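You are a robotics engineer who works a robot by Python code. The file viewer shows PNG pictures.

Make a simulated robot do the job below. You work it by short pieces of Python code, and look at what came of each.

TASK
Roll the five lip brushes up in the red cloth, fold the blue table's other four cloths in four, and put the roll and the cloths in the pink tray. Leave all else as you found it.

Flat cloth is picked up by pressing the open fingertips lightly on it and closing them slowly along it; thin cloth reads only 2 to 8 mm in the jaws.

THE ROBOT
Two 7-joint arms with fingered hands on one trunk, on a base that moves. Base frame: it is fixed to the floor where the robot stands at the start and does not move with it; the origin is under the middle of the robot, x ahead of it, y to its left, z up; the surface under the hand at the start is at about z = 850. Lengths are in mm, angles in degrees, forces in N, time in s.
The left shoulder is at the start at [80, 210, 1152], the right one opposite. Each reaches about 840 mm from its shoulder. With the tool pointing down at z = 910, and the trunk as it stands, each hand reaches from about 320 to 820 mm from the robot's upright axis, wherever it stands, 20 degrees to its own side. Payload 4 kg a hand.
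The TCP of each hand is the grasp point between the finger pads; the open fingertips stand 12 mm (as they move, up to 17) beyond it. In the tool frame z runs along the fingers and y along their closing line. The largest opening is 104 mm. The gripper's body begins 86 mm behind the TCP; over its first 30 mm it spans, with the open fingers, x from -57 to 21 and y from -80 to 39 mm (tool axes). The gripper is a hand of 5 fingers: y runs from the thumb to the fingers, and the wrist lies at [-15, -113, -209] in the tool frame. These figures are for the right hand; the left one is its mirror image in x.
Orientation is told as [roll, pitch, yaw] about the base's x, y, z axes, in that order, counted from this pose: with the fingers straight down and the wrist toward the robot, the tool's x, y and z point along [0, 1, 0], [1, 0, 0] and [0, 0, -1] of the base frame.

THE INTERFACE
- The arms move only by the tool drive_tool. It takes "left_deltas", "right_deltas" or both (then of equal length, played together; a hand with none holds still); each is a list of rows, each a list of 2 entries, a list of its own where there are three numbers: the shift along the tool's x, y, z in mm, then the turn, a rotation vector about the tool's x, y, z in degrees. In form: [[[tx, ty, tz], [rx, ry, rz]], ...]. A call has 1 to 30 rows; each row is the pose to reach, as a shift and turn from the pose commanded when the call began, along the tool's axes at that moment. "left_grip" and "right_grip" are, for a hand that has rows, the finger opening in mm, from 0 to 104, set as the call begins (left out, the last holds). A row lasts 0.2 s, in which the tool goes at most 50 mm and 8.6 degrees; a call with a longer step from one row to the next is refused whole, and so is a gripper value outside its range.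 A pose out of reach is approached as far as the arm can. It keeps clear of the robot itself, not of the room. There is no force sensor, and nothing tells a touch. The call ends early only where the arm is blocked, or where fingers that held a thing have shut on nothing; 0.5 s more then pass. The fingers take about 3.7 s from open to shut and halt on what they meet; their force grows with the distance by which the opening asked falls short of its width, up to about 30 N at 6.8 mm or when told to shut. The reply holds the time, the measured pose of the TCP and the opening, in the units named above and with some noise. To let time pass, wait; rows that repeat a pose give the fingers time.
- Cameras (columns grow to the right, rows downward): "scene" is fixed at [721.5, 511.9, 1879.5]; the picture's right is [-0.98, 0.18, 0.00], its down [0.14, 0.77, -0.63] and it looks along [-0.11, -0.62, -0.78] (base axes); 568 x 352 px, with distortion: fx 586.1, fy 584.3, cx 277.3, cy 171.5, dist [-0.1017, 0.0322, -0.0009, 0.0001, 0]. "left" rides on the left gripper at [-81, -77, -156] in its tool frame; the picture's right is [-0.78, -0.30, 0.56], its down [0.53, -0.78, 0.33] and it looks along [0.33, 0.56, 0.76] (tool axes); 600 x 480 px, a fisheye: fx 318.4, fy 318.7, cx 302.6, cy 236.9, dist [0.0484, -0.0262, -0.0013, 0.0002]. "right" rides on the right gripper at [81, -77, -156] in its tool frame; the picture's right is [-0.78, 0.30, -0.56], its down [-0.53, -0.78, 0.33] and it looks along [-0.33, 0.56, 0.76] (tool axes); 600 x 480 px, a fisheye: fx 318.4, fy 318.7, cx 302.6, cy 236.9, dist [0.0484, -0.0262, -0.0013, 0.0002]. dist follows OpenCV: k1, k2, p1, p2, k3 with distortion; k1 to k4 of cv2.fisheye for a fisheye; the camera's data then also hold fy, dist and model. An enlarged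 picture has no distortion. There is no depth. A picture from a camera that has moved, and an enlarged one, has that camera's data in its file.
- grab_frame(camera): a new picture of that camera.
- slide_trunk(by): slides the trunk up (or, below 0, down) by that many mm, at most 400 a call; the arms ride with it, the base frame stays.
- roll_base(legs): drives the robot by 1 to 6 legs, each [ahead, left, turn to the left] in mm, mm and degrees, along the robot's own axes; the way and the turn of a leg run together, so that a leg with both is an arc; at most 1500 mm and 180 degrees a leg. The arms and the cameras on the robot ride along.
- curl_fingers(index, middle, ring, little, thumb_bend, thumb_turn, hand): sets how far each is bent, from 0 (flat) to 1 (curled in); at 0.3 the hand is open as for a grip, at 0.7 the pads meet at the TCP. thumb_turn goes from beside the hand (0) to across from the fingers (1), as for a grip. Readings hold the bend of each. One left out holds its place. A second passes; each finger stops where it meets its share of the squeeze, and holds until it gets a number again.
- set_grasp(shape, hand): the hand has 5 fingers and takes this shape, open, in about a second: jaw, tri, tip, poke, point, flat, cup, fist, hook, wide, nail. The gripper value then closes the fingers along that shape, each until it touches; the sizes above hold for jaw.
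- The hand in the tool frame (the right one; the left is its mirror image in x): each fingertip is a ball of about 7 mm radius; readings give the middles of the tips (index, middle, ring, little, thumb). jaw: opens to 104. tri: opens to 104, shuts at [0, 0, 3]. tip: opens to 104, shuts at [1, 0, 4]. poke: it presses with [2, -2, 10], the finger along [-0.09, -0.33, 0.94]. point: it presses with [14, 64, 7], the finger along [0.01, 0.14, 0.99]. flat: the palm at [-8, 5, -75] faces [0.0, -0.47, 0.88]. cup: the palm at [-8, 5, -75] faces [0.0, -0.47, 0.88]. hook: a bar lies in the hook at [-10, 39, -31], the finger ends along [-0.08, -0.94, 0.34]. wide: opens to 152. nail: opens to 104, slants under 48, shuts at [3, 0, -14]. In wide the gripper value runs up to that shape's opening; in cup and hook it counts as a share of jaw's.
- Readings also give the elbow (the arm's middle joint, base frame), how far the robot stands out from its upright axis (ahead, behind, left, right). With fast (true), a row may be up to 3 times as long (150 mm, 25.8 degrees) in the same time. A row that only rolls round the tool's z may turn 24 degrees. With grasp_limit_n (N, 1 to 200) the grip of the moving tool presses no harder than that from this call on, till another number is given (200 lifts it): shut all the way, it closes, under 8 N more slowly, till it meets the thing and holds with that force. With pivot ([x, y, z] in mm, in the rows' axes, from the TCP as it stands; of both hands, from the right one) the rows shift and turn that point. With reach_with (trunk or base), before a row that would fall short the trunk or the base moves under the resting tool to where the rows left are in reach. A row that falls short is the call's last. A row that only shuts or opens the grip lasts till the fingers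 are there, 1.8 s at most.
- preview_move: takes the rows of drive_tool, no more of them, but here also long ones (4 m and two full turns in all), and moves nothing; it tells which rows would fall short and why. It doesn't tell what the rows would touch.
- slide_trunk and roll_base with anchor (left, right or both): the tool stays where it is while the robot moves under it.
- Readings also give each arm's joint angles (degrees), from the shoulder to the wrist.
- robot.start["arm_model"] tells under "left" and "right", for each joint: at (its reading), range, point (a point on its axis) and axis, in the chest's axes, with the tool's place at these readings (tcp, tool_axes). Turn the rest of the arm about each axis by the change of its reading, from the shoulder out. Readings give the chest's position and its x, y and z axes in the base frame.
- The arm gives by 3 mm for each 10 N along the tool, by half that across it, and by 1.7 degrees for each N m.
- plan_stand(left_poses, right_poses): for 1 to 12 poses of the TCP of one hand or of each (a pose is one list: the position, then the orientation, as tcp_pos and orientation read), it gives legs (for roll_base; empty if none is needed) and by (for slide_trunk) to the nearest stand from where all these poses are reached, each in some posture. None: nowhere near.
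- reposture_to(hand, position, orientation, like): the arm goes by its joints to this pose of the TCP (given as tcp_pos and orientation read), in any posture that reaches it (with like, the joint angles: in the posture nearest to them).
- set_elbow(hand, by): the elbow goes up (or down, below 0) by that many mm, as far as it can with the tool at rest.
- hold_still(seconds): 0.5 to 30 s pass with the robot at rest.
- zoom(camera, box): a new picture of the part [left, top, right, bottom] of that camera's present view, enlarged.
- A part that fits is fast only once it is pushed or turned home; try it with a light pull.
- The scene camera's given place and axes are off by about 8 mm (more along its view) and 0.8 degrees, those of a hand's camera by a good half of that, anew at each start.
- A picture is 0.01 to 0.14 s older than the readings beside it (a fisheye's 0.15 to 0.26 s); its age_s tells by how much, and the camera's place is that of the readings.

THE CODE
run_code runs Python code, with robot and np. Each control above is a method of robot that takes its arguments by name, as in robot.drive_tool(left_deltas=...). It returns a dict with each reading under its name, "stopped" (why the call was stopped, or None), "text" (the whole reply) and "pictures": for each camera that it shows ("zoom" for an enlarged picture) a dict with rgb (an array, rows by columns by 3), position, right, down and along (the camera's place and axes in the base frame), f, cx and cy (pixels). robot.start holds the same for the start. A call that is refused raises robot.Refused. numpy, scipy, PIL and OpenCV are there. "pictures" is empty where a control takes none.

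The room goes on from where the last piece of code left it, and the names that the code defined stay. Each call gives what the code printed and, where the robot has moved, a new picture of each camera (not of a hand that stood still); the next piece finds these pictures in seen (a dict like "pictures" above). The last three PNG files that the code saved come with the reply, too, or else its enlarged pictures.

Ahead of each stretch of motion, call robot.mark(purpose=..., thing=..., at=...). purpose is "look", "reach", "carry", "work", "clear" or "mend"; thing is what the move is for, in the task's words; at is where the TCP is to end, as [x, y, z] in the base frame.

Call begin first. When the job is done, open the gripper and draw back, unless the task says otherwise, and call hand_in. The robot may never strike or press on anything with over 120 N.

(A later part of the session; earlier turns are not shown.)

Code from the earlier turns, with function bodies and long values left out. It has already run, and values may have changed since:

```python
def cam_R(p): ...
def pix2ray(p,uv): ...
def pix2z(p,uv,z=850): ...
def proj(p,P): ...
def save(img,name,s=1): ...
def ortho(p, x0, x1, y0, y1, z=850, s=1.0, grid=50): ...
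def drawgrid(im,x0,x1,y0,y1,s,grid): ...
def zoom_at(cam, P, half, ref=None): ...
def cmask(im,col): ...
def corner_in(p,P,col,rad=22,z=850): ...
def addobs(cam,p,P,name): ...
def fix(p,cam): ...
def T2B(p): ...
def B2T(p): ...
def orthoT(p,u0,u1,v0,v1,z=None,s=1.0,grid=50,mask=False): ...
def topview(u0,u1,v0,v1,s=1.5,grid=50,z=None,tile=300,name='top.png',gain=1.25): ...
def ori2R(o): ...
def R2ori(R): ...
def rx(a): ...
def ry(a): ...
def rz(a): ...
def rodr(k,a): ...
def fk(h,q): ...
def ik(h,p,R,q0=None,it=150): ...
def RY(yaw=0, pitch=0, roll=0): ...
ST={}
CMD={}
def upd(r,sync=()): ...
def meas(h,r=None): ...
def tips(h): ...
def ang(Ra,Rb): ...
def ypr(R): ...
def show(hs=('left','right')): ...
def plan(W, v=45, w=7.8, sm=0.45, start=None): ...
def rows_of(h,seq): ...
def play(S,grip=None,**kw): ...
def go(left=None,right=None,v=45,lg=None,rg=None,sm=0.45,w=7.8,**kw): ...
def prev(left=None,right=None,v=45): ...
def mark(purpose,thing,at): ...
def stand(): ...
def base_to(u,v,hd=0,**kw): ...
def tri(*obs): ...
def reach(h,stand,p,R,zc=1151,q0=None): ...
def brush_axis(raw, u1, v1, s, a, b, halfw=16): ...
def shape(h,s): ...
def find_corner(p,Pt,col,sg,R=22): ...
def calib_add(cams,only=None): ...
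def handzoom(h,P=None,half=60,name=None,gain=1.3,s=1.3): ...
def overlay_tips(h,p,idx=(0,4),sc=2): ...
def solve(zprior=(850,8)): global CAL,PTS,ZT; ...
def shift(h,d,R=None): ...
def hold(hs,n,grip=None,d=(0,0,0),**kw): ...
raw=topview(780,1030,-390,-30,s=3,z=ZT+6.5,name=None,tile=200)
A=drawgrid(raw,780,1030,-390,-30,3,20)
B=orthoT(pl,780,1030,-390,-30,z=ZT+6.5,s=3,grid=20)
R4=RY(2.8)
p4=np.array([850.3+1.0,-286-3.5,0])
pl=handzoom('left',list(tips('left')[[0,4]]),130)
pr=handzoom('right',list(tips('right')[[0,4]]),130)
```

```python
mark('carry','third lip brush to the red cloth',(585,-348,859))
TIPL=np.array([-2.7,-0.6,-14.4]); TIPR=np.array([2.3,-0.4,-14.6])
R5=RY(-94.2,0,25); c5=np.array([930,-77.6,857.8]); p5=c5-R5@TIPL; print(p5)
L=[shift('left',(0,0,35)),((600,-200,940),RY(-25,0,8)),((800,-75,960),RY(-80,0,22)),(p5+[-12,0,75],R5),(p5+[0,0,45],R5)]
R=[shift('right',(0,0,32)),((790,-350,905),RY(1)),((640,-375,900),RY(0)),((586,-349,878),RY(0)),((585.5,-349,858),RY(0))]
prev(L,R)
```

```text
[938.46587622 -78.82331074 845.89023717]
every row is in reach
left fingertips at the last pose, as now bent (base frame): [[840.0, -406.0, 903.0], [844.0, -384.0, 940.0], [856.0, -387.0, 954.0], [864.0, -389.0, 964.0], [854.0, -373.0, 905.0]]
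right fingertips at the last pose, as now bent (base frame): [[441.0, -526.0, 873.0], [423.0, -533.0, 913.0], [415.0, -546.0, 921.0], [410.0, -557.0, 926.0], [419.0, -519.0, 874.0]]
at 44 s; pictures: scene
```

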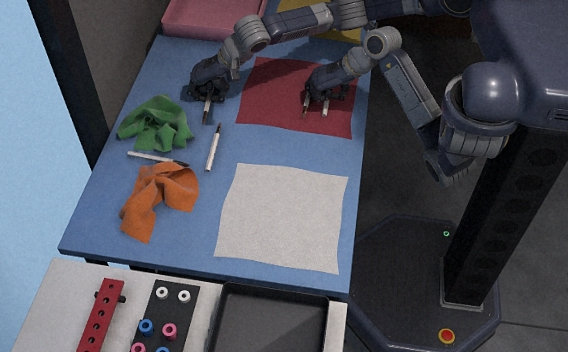

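```python
R[-1]=((585.5,-349,856.5),RY(0))
go(L,R,v=[10,40,45,40,12]); show()
print(tips('left')[[0,4]].round(1),tips('right')[[0,4]].round(1))
pl=handzoom('left',list(tips('left')[[0,4]]),130); pr=handzoom('right',list(tips('right')[[0,4]]),130)
save(np.hstack([pl['rgb'],pr['rgb']]),'a.png',1.2)
save(orthoT(pr,530,630,-440,-230,z=ZT+7.5,s=4,grid=10),'b.png')
save(orthoT(pl,830,1000,-140,-20,z=ZT+6.5,s=4,grid=10),'c.png')
```

```text
left uvz [938.  -76.8 893.1] ypr [-94.3  -0.1  25.1] err [-0.4  2.   2.2] w 18.8 q [   0   78   37   16    7  -80 -116] elb [ 574.  -20. 1072.]
right uvz [ 583.6 -346.9  857.6] ypr [-0.1  0.   0.1] err [-1.9  2.1  1.1] w 7.6 q [ 60  37 -97 131  10 -97  52] elb [ 361. -597.  914.]
t 49.2 stopped None
[[928.8 -93.1 904.4]
 [930.7 -58.3 905.7]] [[ 593.8 -342.3  871.7]
 [ 570.6 -343.4  872.5]]
at 49 s; pictures: scene, right, left, a.png, b.png, c.png
```

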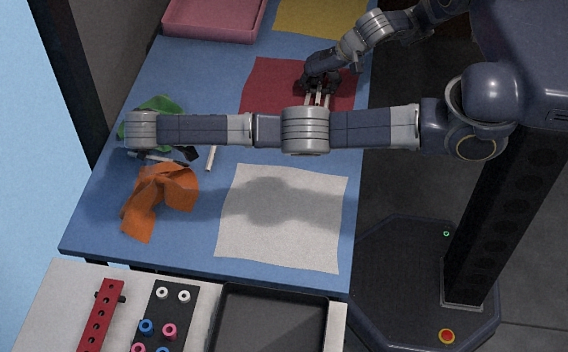

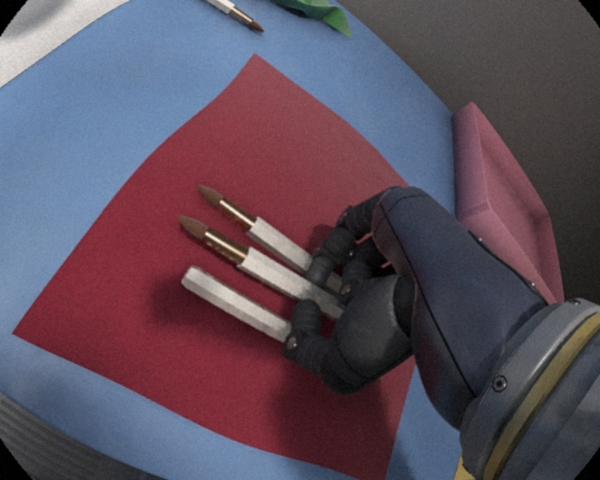

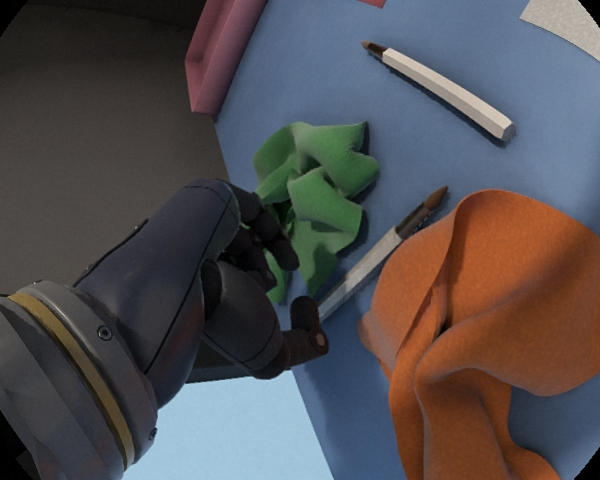

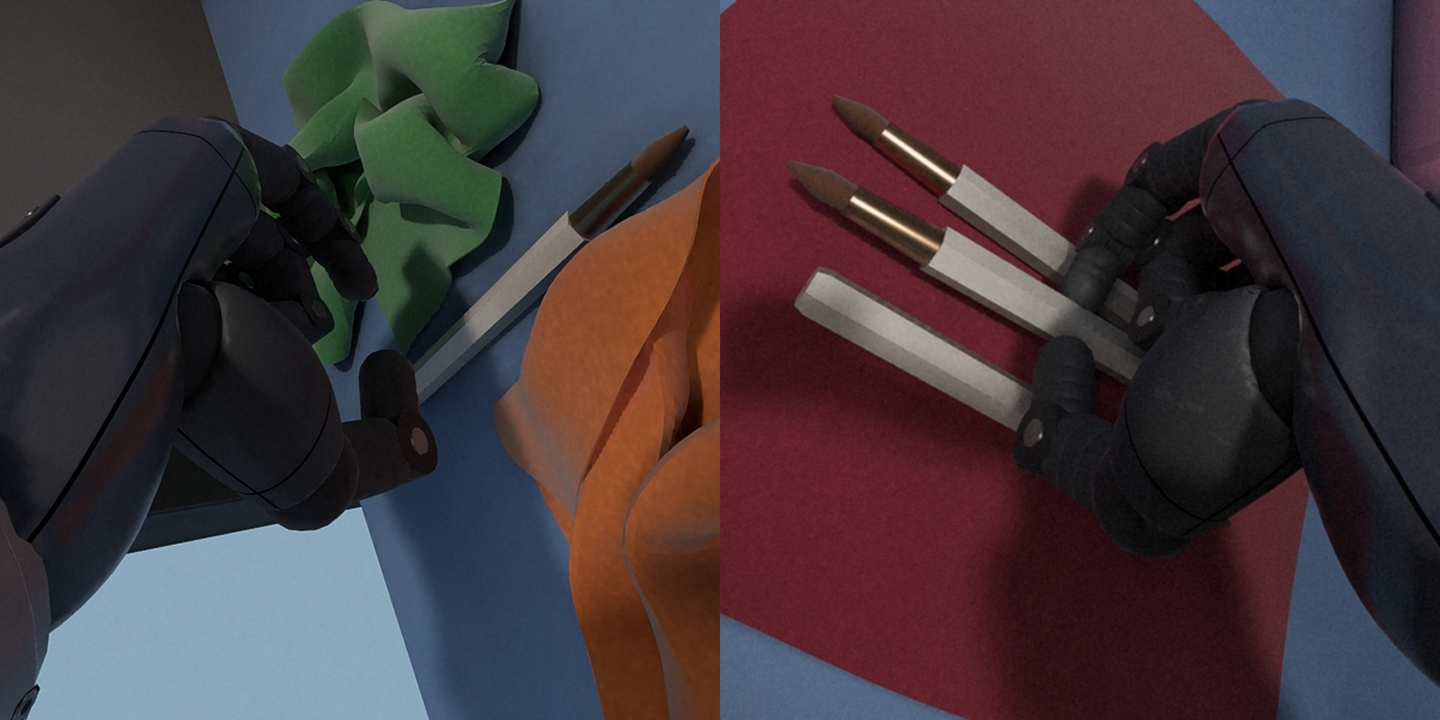

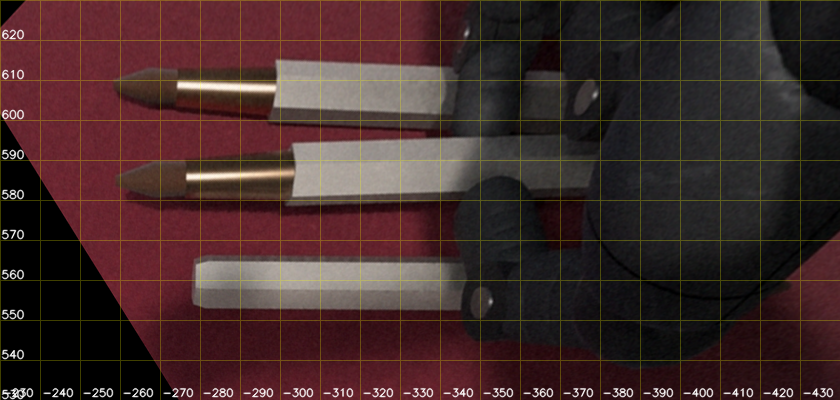

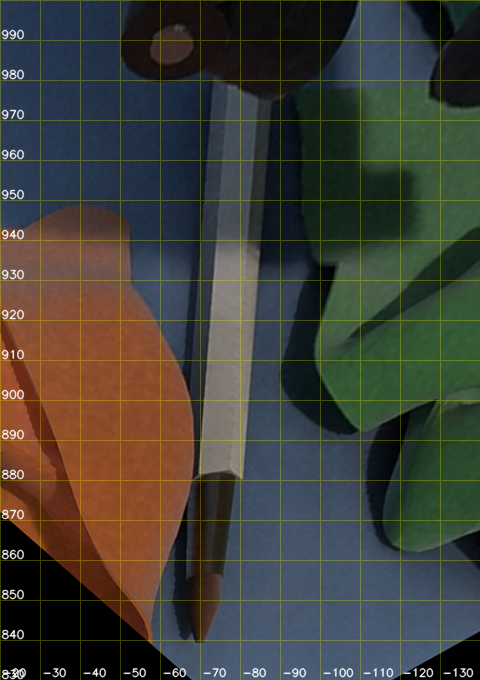

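```python
mark('reach','fourth lip brush',CMD['left'][0]+[3,-1.8,-48])
a=shift('left',(3,-1.8,-38)); b=shift('left',(3,-1.8,-47.6))
go(left=[a,b],right=[CMD['right'],CMD['right']],v=[14,5],lg=22,rg=19); show()
print(tips('left')[[0,4]].round(1),tips('right')[[0,4]].round(1))
pl=handzoom('left',list(tips('left')[[0,4]]),100); pr=handzoom('right',list(tips('right')[[0,4]]),130)
save(np.hstack([np.clip(pl['rgb']*1.6,0,255).astype(np.uint8),pr['rgb']]),'a.png',1.2)
save(orthoT(pr,530,630,-440,-230,z=ZT+7.5,s=4,grid=10),'b.png')
```

```text
left uvz [941.5 -79.  846.6] ypr [-94.2  -0.2  25.2] err [0.1 1.6 3.3] w 22.0 q [   4   79   37    2    8  -70 -120] elb [ 576.   -0. 1077.]
right uvz [ 583.7 -347.   857.9] ypr [-0.1  0.   0.1] err [-1.8  2.   1.4] w 18.6 q [ 60  37 -97 131  10 -98  52] elb [ 361. -597.  914.]
t 50.9 stopped None
[[931.6 -97.3 858.3]
 [933.9 -59.1 858.3]] [[ 601.1 -344.4  869.9]
 [ 566.3 -344.2  872.7]]
at 51 s; pictures: scene, right, left, a.png, b.png
```

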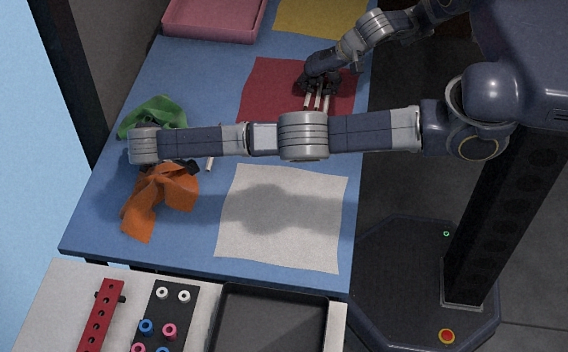

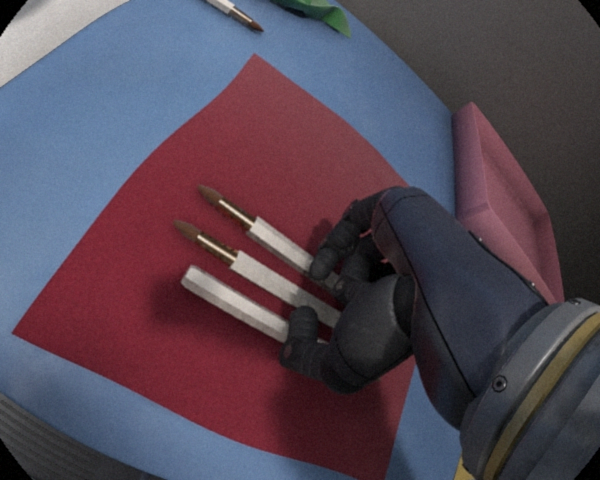

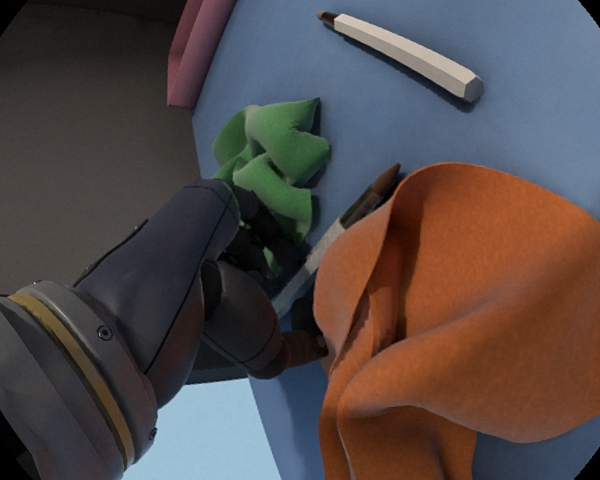

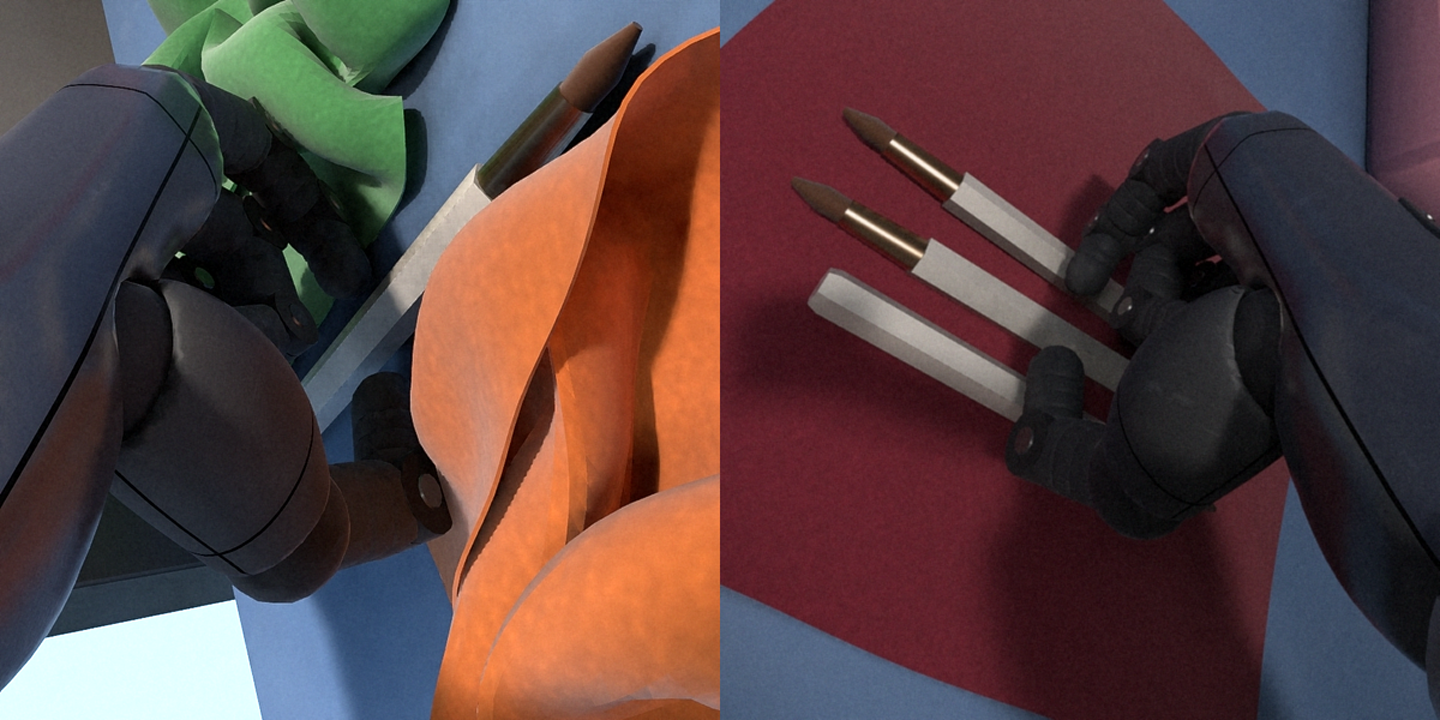

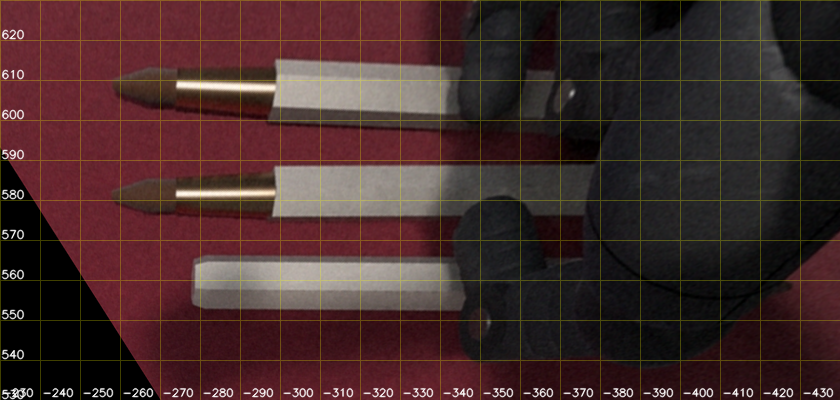

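```python
play({'left':[CMD['left']]*3},{'left':0},grasp_limit_n=5); show(['left'])
if 4<ST['left_gripper_width']<12:
    mark('carry','fourth lip brush',CMD['left'][0]+[-10,0,60])
    go(left=[shift('left',(-2,0,20)),shift('left',(-15,0,70))],right=[shift('right',(0,0,18)),shift('right',(0,0,42))],v=[8,20]); show()
    shape('right','tip'); print(ST['right_fingertips'])
pl=handzoom('left',list(tips('left')[[0,4]]),130,'a.png',gain=1.6)
print(ST['left_fingertips'])
```

```text
left uvz [940.8 -79.  846.5] ypr [-94.3  -0.2  25.1] err [-0.7  1.6  3.2] w 9.1 q [   4   79   37    2    8  -70 -120] elb [ 576.   -0. 1077.]
t 52.6 stopped None
left uvz [925.6 -79.2 915.8] ypr [-94.3  -0.1  25.1] err [-0.9  1.4  2.5] w 7.4 q [  -3   75   36   27    8  -87 -114] elb [ 569.  -35. 1059.]
right uvz [ 583.7 -346.4  899.7] ypr [-0.1  0.   0.1] err [-1.8  2.6  1.2] w 18.6 q [  48   41  -82  134   17 -107   53] elb [ 401. -588.  924.]
t 54.5 stopped None
[[0.2, 58.2, 1.6], [-8.8, -4.6, -47.3], [-25.5, -7.3, -56.0], [-35.5, -7.9, -62.2], [1.2, -58.4, 1.2]]
[[-2.9, 9.9, -12.9], [8.0, -3.5, -54.1], [24.7, -5.7, -61.1], [36.3, -6.2, -67.2], [-3.0, -14.2, -15.1]]
at 55 s; pictures: scene, right, left, a.png
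```

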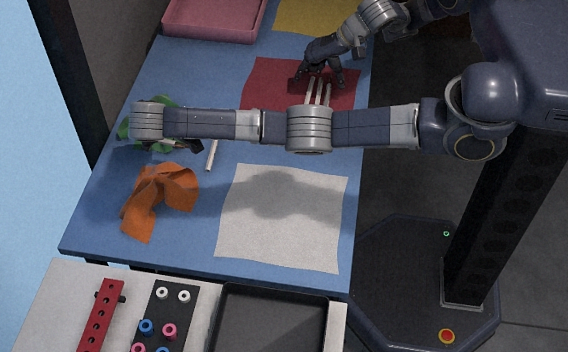

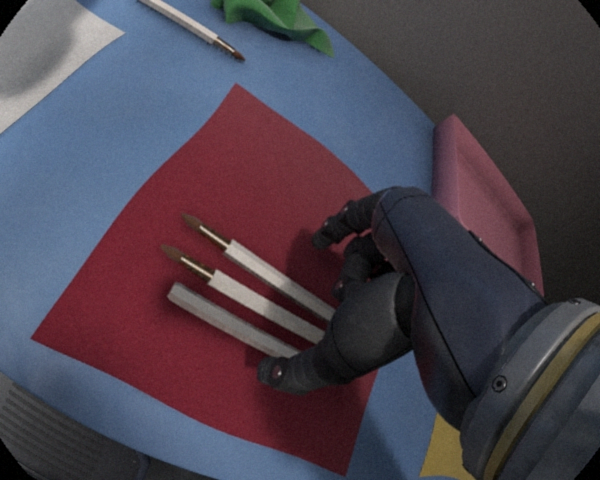

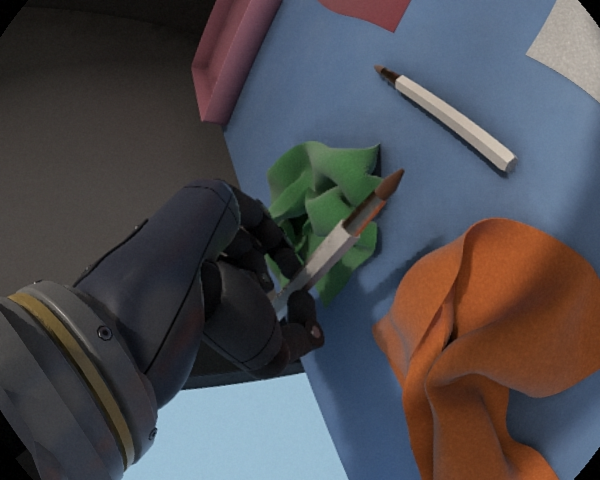

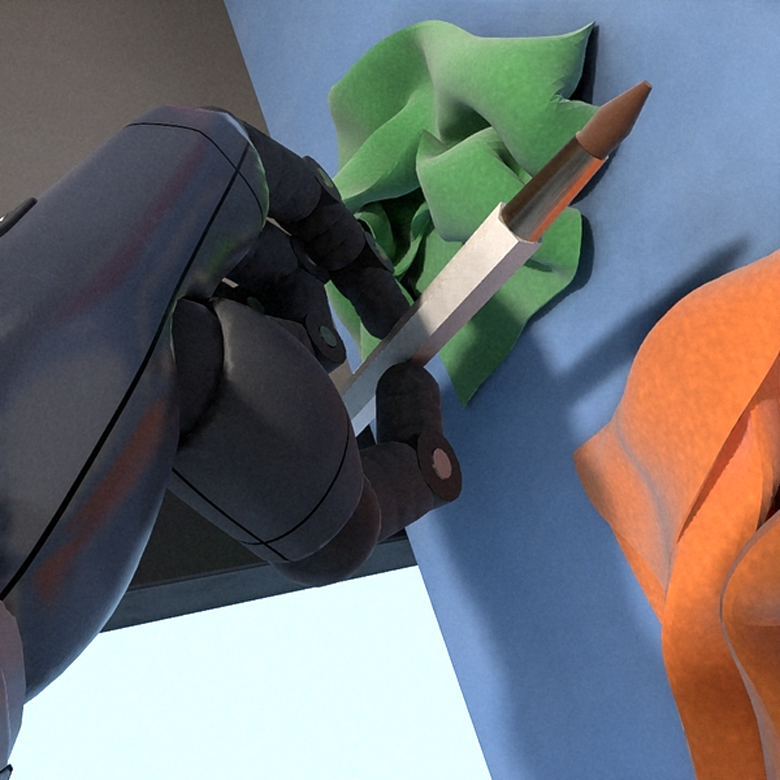

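```python
mark('work','push the lip brushes together',(584,-346,870))
go(left=[((720,-75,945),RY(-2,0,25))],right=[((584.5,-346,878),RY(0))],v=35,rg=70); show(); print(ST['right_fingertips']); print(tips('right')[[0,4]].round(1))
pr=handzoom('right',list(tips('right')[[0,4]]),100,'a.png')
```

```text
left uvz [718.9 -74.  946.3] ypr [-1.9 -0.2 24.9] err [-1.1  1.   1.3] w 7.0 q [-52  43  37 103 -51 -93 -21] elb [ 397. -169.  923.]
right uvz [ 583.3 -343.9  879.1] ypr [-0.1  0.   0.1] err [-1.2  2.1  1.1] w 71.4 q [  53   38  -89  132   13 -103   53] elb [ 383. -590.  917.]
t 59.3 stopped None
[[0.4, 42.0, 3.3], [-8.8, -4.6, -47.3], [-25.5, -7.3, -56.0], [-37.0, -8.1, -61.1], [0.1, -43.3, 2.7]]
[[ 625.3 -343.6  875.8]
 [ 540.  -343.8  876.4]]
at 59 s; pictures: scene, right, left, a.png
```

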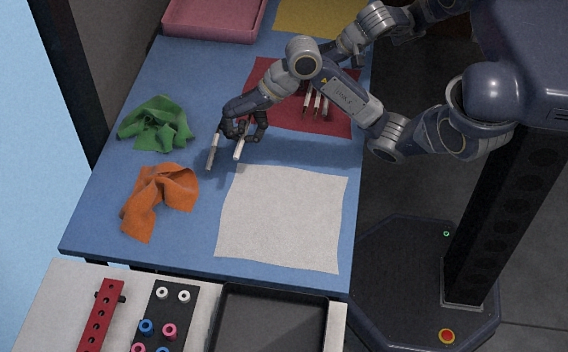

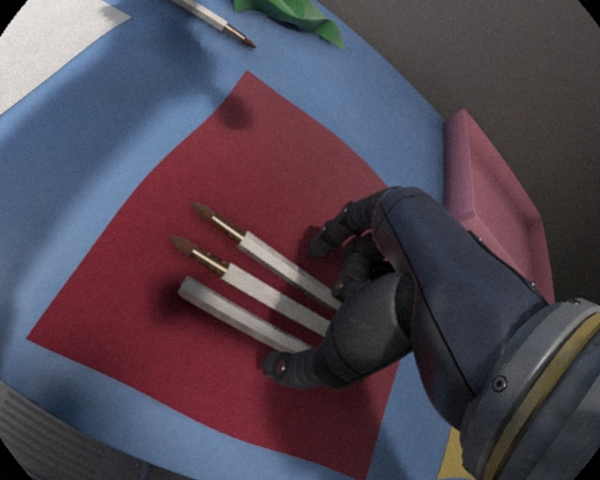

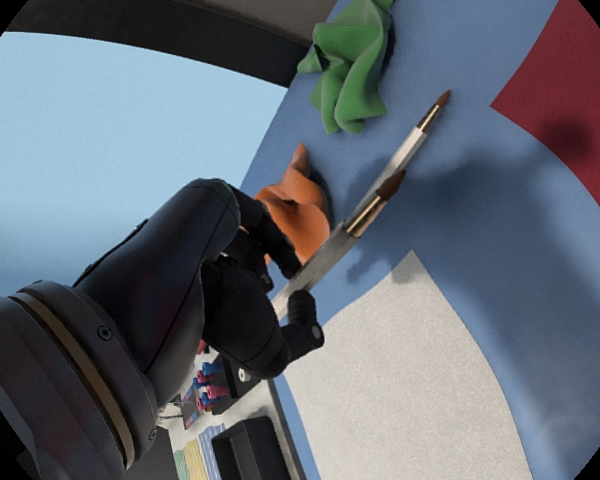

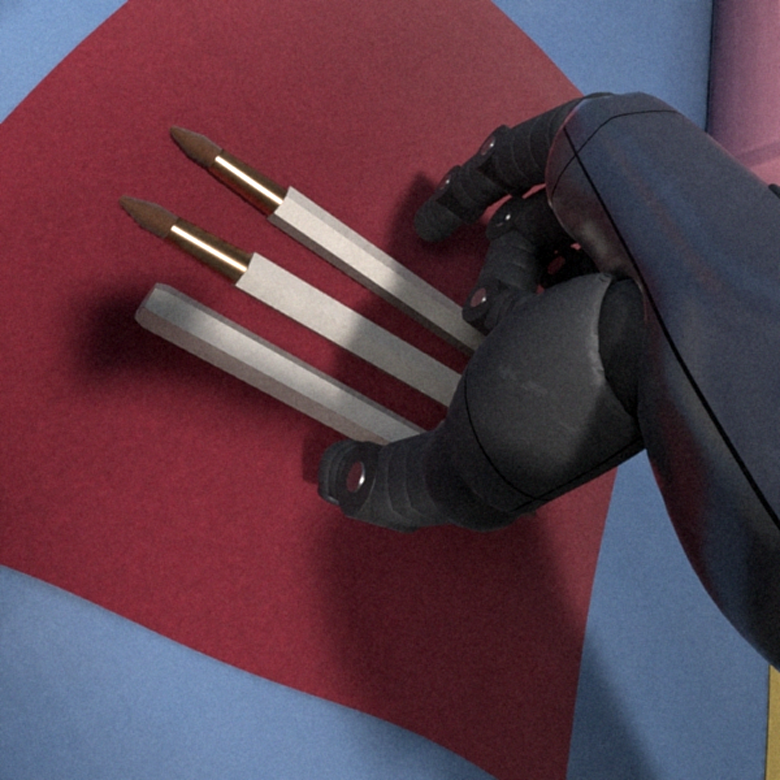

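```python
go(right=[((584.5,-346,863),RY(0))],v=9)
hold(['right'],3,38,grasp_limit_n=4); show(['right']); print(ST['right_fingertips']); print(tips('right')[[0,4]].round(1))
pr=handzoom('right',list(tips('right')[[0,4]]),120,'a.png')
save(orthoT(pr,530,630,-440,-230,z=ZT+7.5,s=4,grid=10),'b.png')
```

```text
right uvz [ 582.8 -344.   863.8] ypr [-0.1  0.   0.1] err [-1.7  2.   0.8] w 37.0 q [ 57  37 -95 132  10 -99  53] elb [ 368. -593.  913.]
t 61.9 stopped None
[[0.2, 26.0, 4.4], [-8.8, -4.6, -47.3], [-25.0, -7.7, -54.7], [-35.9, -7.7, -61.9], [-0.2, -27.8, 2.9]]
[[ 608.8 -343.9  859.4]
 [ 555.  -344.2  860.9]]
at 62 s; pictures: scene, right, a.png, b.png
```

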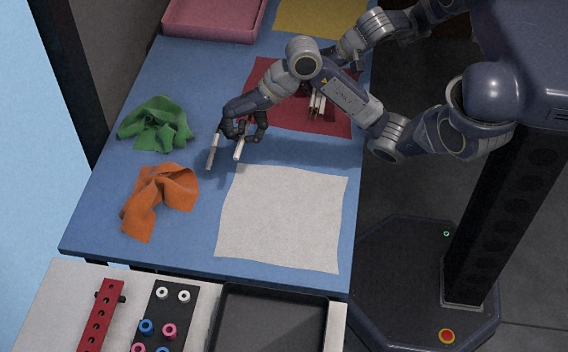

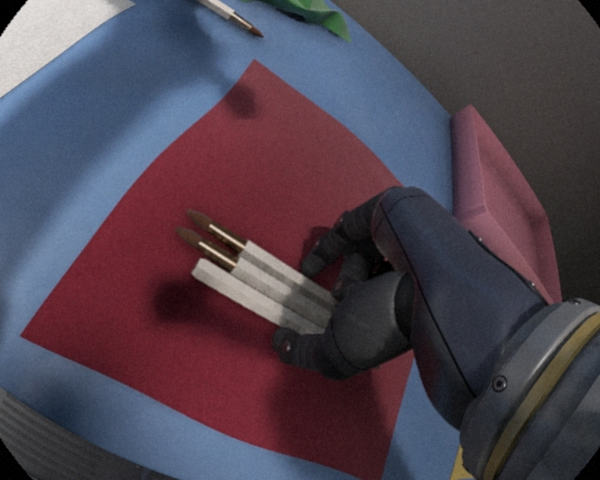

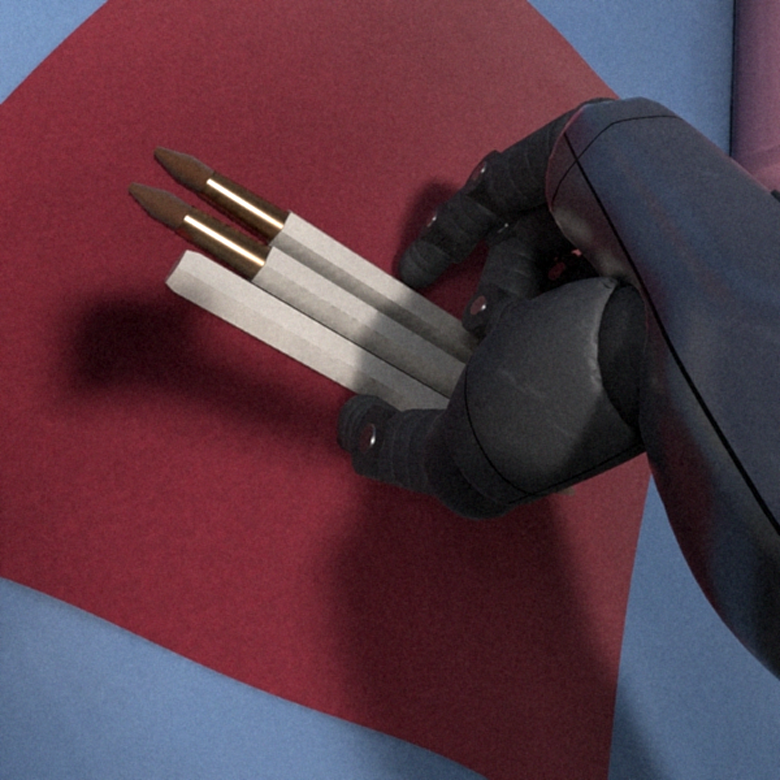

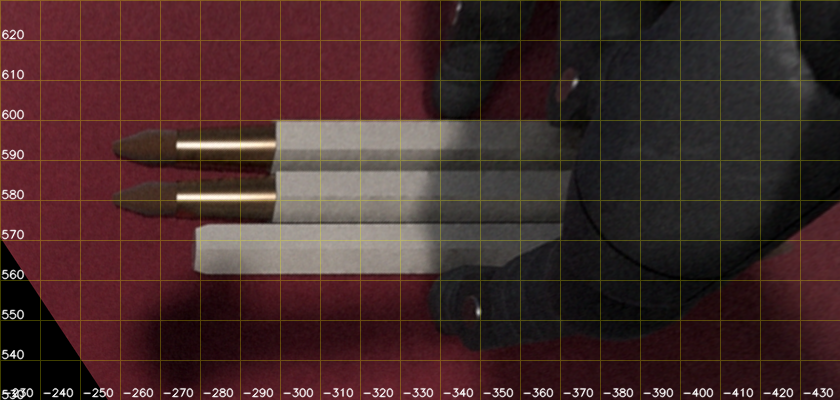

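```python
mark('clear','lip brushes',(640,-630,930))
hold(['right'],1,46)
RP=RY(0,0,25); cb=np.array([-3,-2.1,-14.0]); pp=np.array([587.4+1,-342-1.5,870-1])-RP@cb
mark('carry','fourth lip brush to the red cloth',pp)
L=[((700,-95,940),RY(-1,0,25)),((640,-170,925),RP),(pp+[0,0,30],RP),(pp+[0,0,9],RP)]
R=[shift('right',(0,0,35)),((610,-500,925),RY(5)),((640,-630,935),RY(10)),((640,-630,935),RY(10))]
prev(L,R); go(L,R,v=[15,42,40,12],rg=30); show(); print(tips('left')[[0,4]].round(1))
pl=handzoom('left',list(tips('left')[[0,4]]),150,'a.png',gain=1.6)
pr=handzoom('right',[(580,-250,860),(580,-440,860),(580,-344,900)],20,'b.png',gain=1.6)
save(orthoT(pl,530,630,-450,-240,z=ZT+7.5,s=4,grid=10),'c.png')
```

```text
every row is in reach
left fingertips at the last pose, as now bent (base frame): [[447.0, -526.0, 878.0], [432.0, -529.0, 920.0], [433.0, -516.0, 935.0], [435.0, -509.0, 944.0], [424.0, -518.0, 881.0]]
right fingertips at the last pose, as now bent (base frame): [[414.0, -814.0, 933.0], [379.0, -817.0, 984.0], [374.0, -832.0, 992.0], [371.0, -842.0, 999.0], [355.0, -803.0, 933.0]]
left uvz [ 589.9 -334.3  867.3] ypr [-0.2  0.1 24.8] err [-0.6  0.6  0.7] w 7.2 q [ -81   44   28   76  -64 -102   29] elb [ 306. -203.  922.]
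right uvz [ 637.7 -628.5  936.4] ypr [ 9.9 -0.2  0. ] err [-2.3  1.5  1.4] w 31.2 q [ 86  54 -58 105  64 -88 -10] elb [ 284. -668.  969.]
t 66.1 stopped None
[[ 599.8 -342.4  877.8]
 [ 576.7 -342.9  880.3]]
at 66 s; pictures: scene, right, left, a.png, b.png, c.png
```

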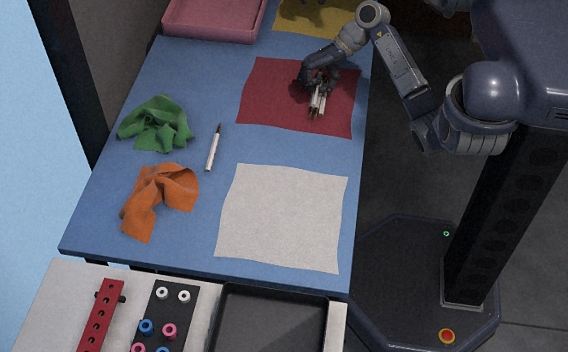

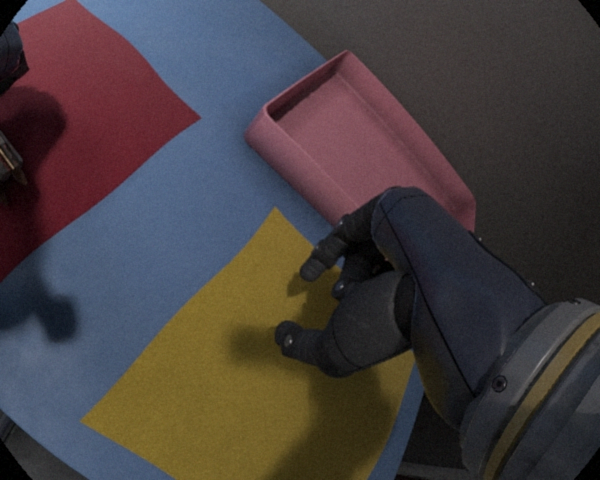

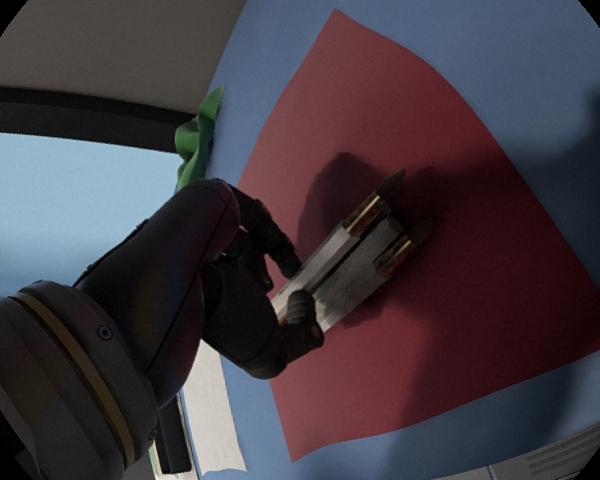

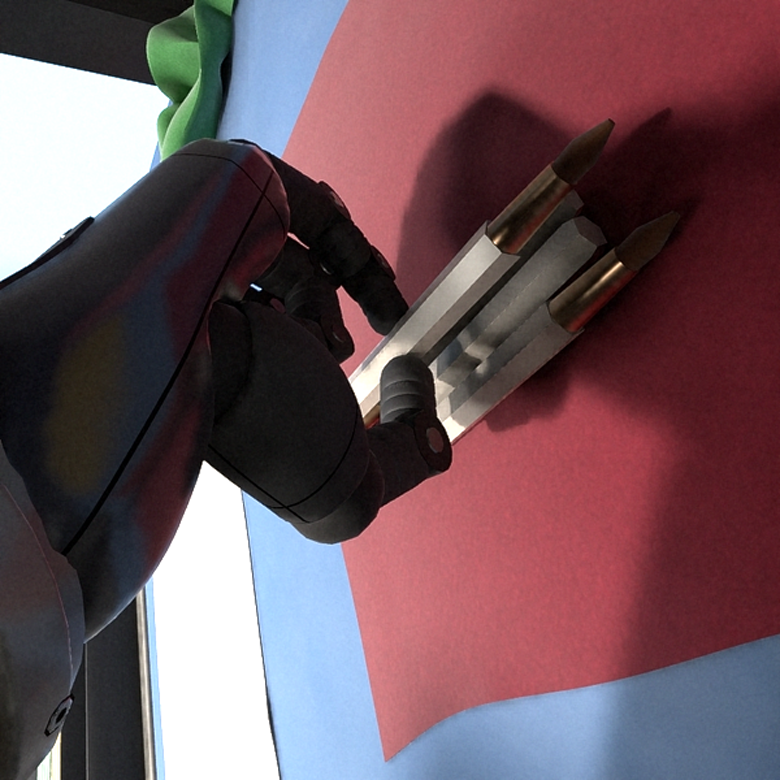

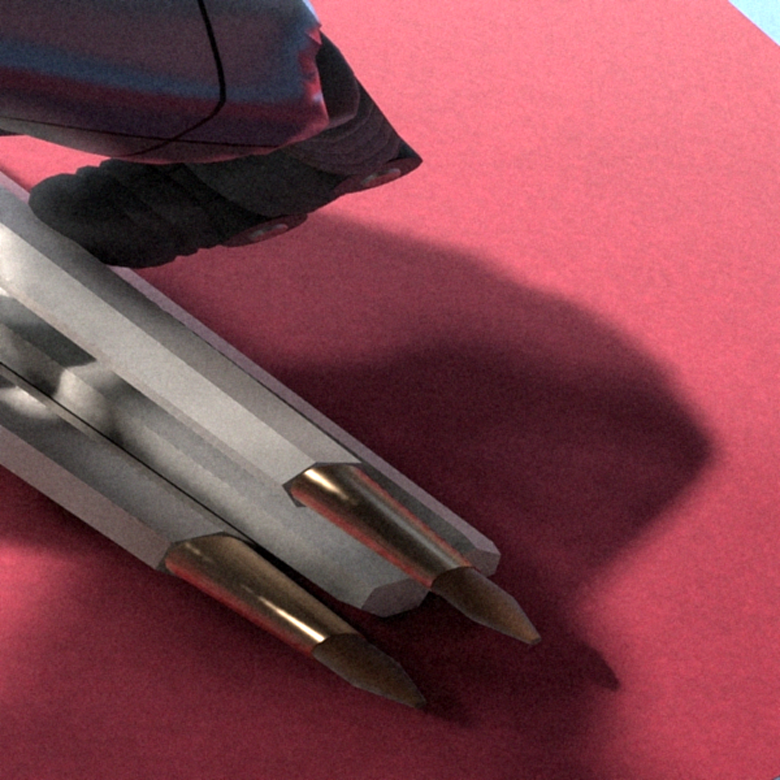

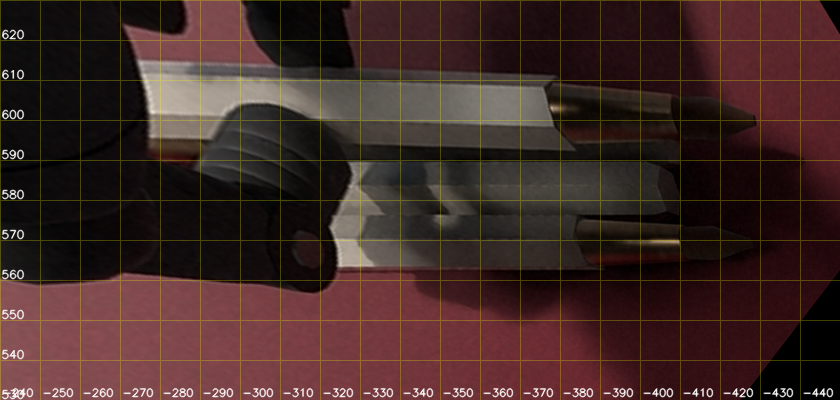

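```python
t4=tri((pl,(612/1.3,121/1.3)),(pr,(537/1.3,641/1.3))); t1=tri((pl,(678/1.3,215/1.3)),(pr,(422/1.3,704/1.3))); print(t4,t1,tips('left')[[0,4]].mean(0))
c=tips('left')[[0,4]].mean(0); dyaw=np.degrees(np.arctan2(t4[0][0]-c[0],c[1]-t4[0][1])); print(dyaw)
Rn=rz(-np.clip(dyaw,-3,3))@RP; pn=CMD['left'][0]+RP@cb-Rn@cb+[587.6-c[0],0,-8.0]
go(left=[(pn,Rn)],v=5); show(['left'])
mark('clear','fourth lip brush',pn+[0,0,35])
hold(['left'],1,20)
pl=handzoom('left',list(tips('left')[[0,4]]),150,'a.png',gain=1.6)
pr=handzoom('right',[(580,-250,860),(580,-440,860),(580,-344,900)],20,'b.png',gain=1.6)
```

```text
(array([ 588. , -435.2,  872.5]), [0.3, 0.3]) (array([ 569.6, -427.3,  855.3]), [0.2, 0.2]) [ 588.25432132 -342.63367839  879.03636522]
-0.15741688017730626
left uvz [ 588.9 -334.   860.4] ypr [ 0.1 -0.3 25. ] err [-1.   0.8  1.8] w 7.6 q [ -82   43   28   75  -64 -101   30] elb [ 304. -199.  920.]
t 67.1 stopped None
at 69 s; pictures: scene, left, a.png, b.png
```

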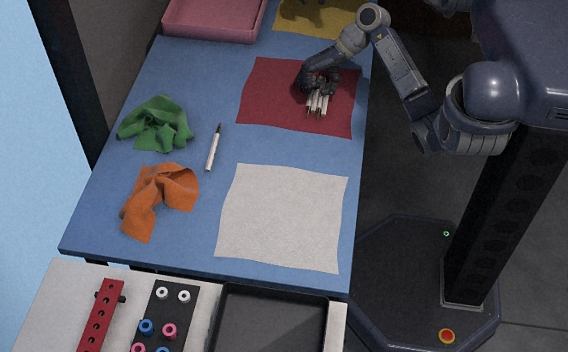

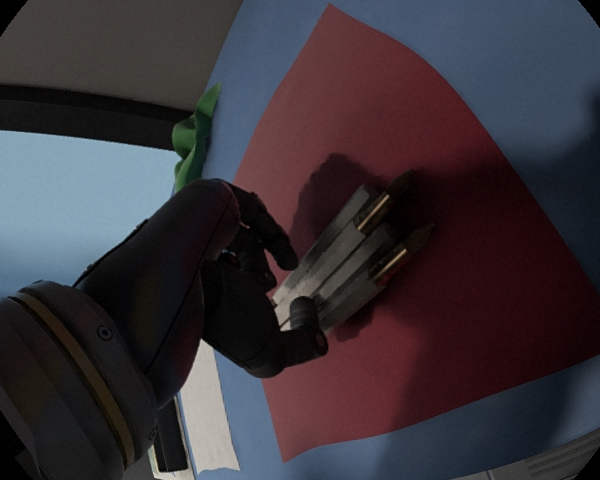

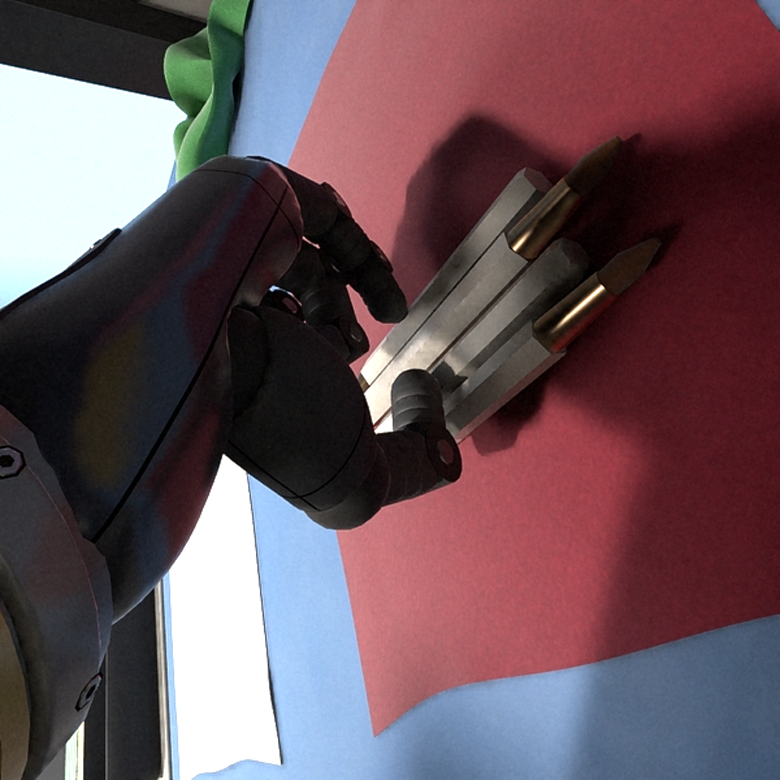

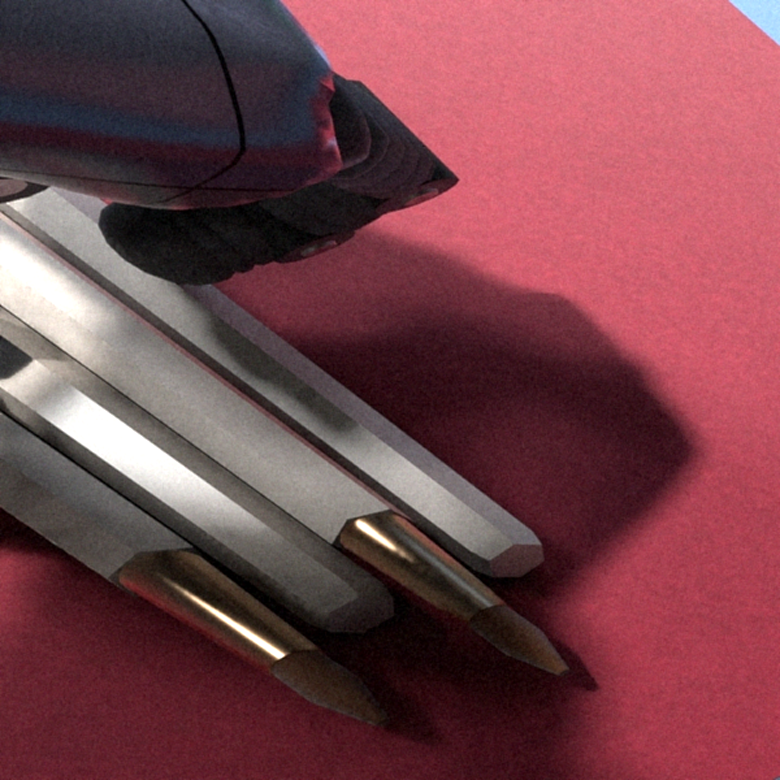

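```python
R3=RY(2.5); p3=np.array([799.5+1.2,-128-1.2,857.6])-R3@TIPL
mark('reach','fifth lip brush',p3)
go(left=[shift('left',(0,0,30)),((760,-150,905),RY(2,0,5)),(p3+[0,0,30],R3),(p3+[0,0,8],R3),(p3+[0,0,-0.3],R3)],v=[15,42,30,14,5]); show(['left']); print(tips('left')[[0,4]].round(1))
pl=handzoom('left',list(tips('left')[[0,4]]),130,'a.png',gain=1.3)
raw=topview(470,790,-490,-200,s=3,z=ZT+7.5,name='b.png',tile=200,grid=20)
```

```text
left uvz [ 800.3 -125.3  844.1] ypr [ 2.4 -0.2  0.2] err [-0.9  1.1  1.2] w 20.1 q [-45  44  47  83 -30 -75  -5] elb [ 416. -159.  925.]
t 72.4 stopped None
[[ 818.4 -127.5  856.9]
 [ 782.8 -128.2  859.1]]
at 72 s; pictures: scene, left, a.png, b.png
```

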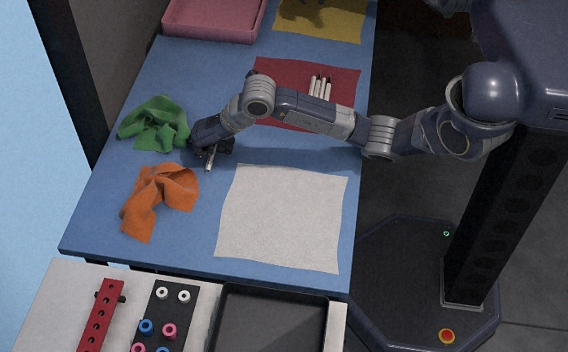

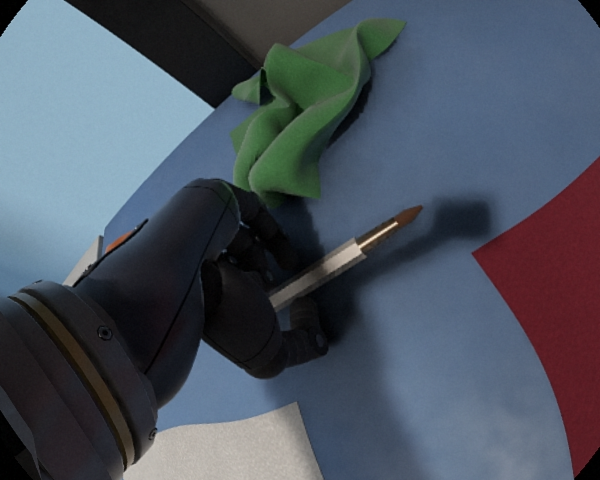

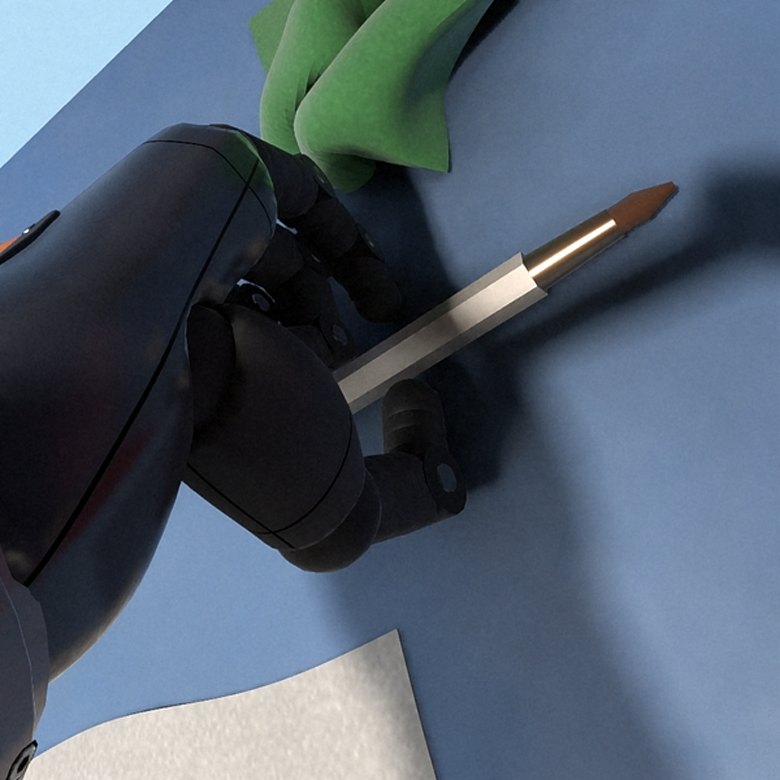

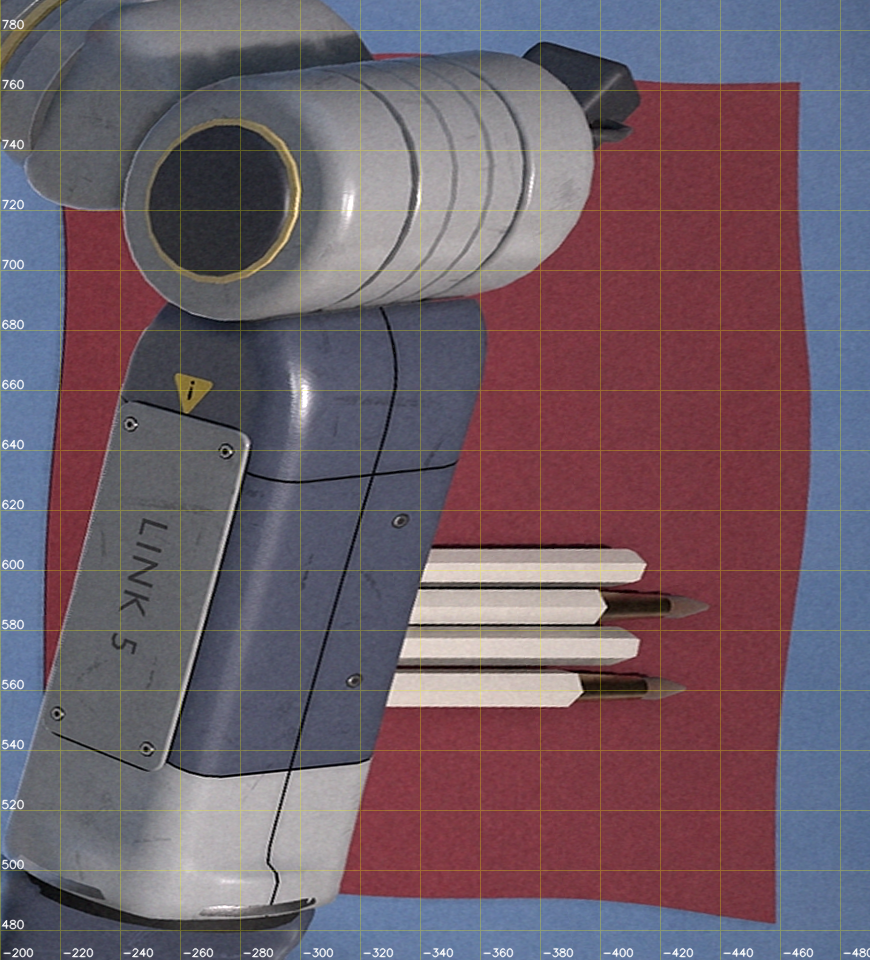

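```python
play({'left':[shift('left',(0,0,-0.3))]*3},{'left':0},grasp_limit_n=5); show(['left'])
assert 4<ST['left_gripper_width']<12
mark('carry','fifth lip brush to the red cloth',(620,-340,856))
go(left=[shift('left',(0,0,22)),((770,-170,895),RY(2)),((635,-320,890),RY(0)),((620,-340,870),RY(0)),((620,-340,856),RY(0))],v=[9,30,42,25,8]); show(['left']); print(tips('left')[[0,4]].round(1))
pl=handzoom('left',list(tips('left')[[0,4]]),150,'a.png',gain=1.6)
pr=handzoom('right',[(580,-250,860),(580,-440,860),(620,-344,900)],20,'b.png',gain=1.4)
```

```text
left uvz [ 800.3 -125.1  844.1] ypr [ 2.4 -0.2  0.2] err [-0.9  1.3  1.5] w 8.0 q [-45  44  47  83 -30 -75  -5] elb [ 416. -159.  925.]
t 74.1 stopped None
left uvz [ 618.7 -339.5  856.8] ypr [ 0.1  0.1 -0.1] err [-1.3  0.5  0.8] w 8.0 q [-82  37  38  91 -47 -88  32] elb [ 296. -179.  904.]
t 77.3 stopped None
[[ 628.4 -342.8  871.2]
 [ 605.8 -342.7  871.8]]
at 77 s; pictures: scene, left, a.png, b.png
```

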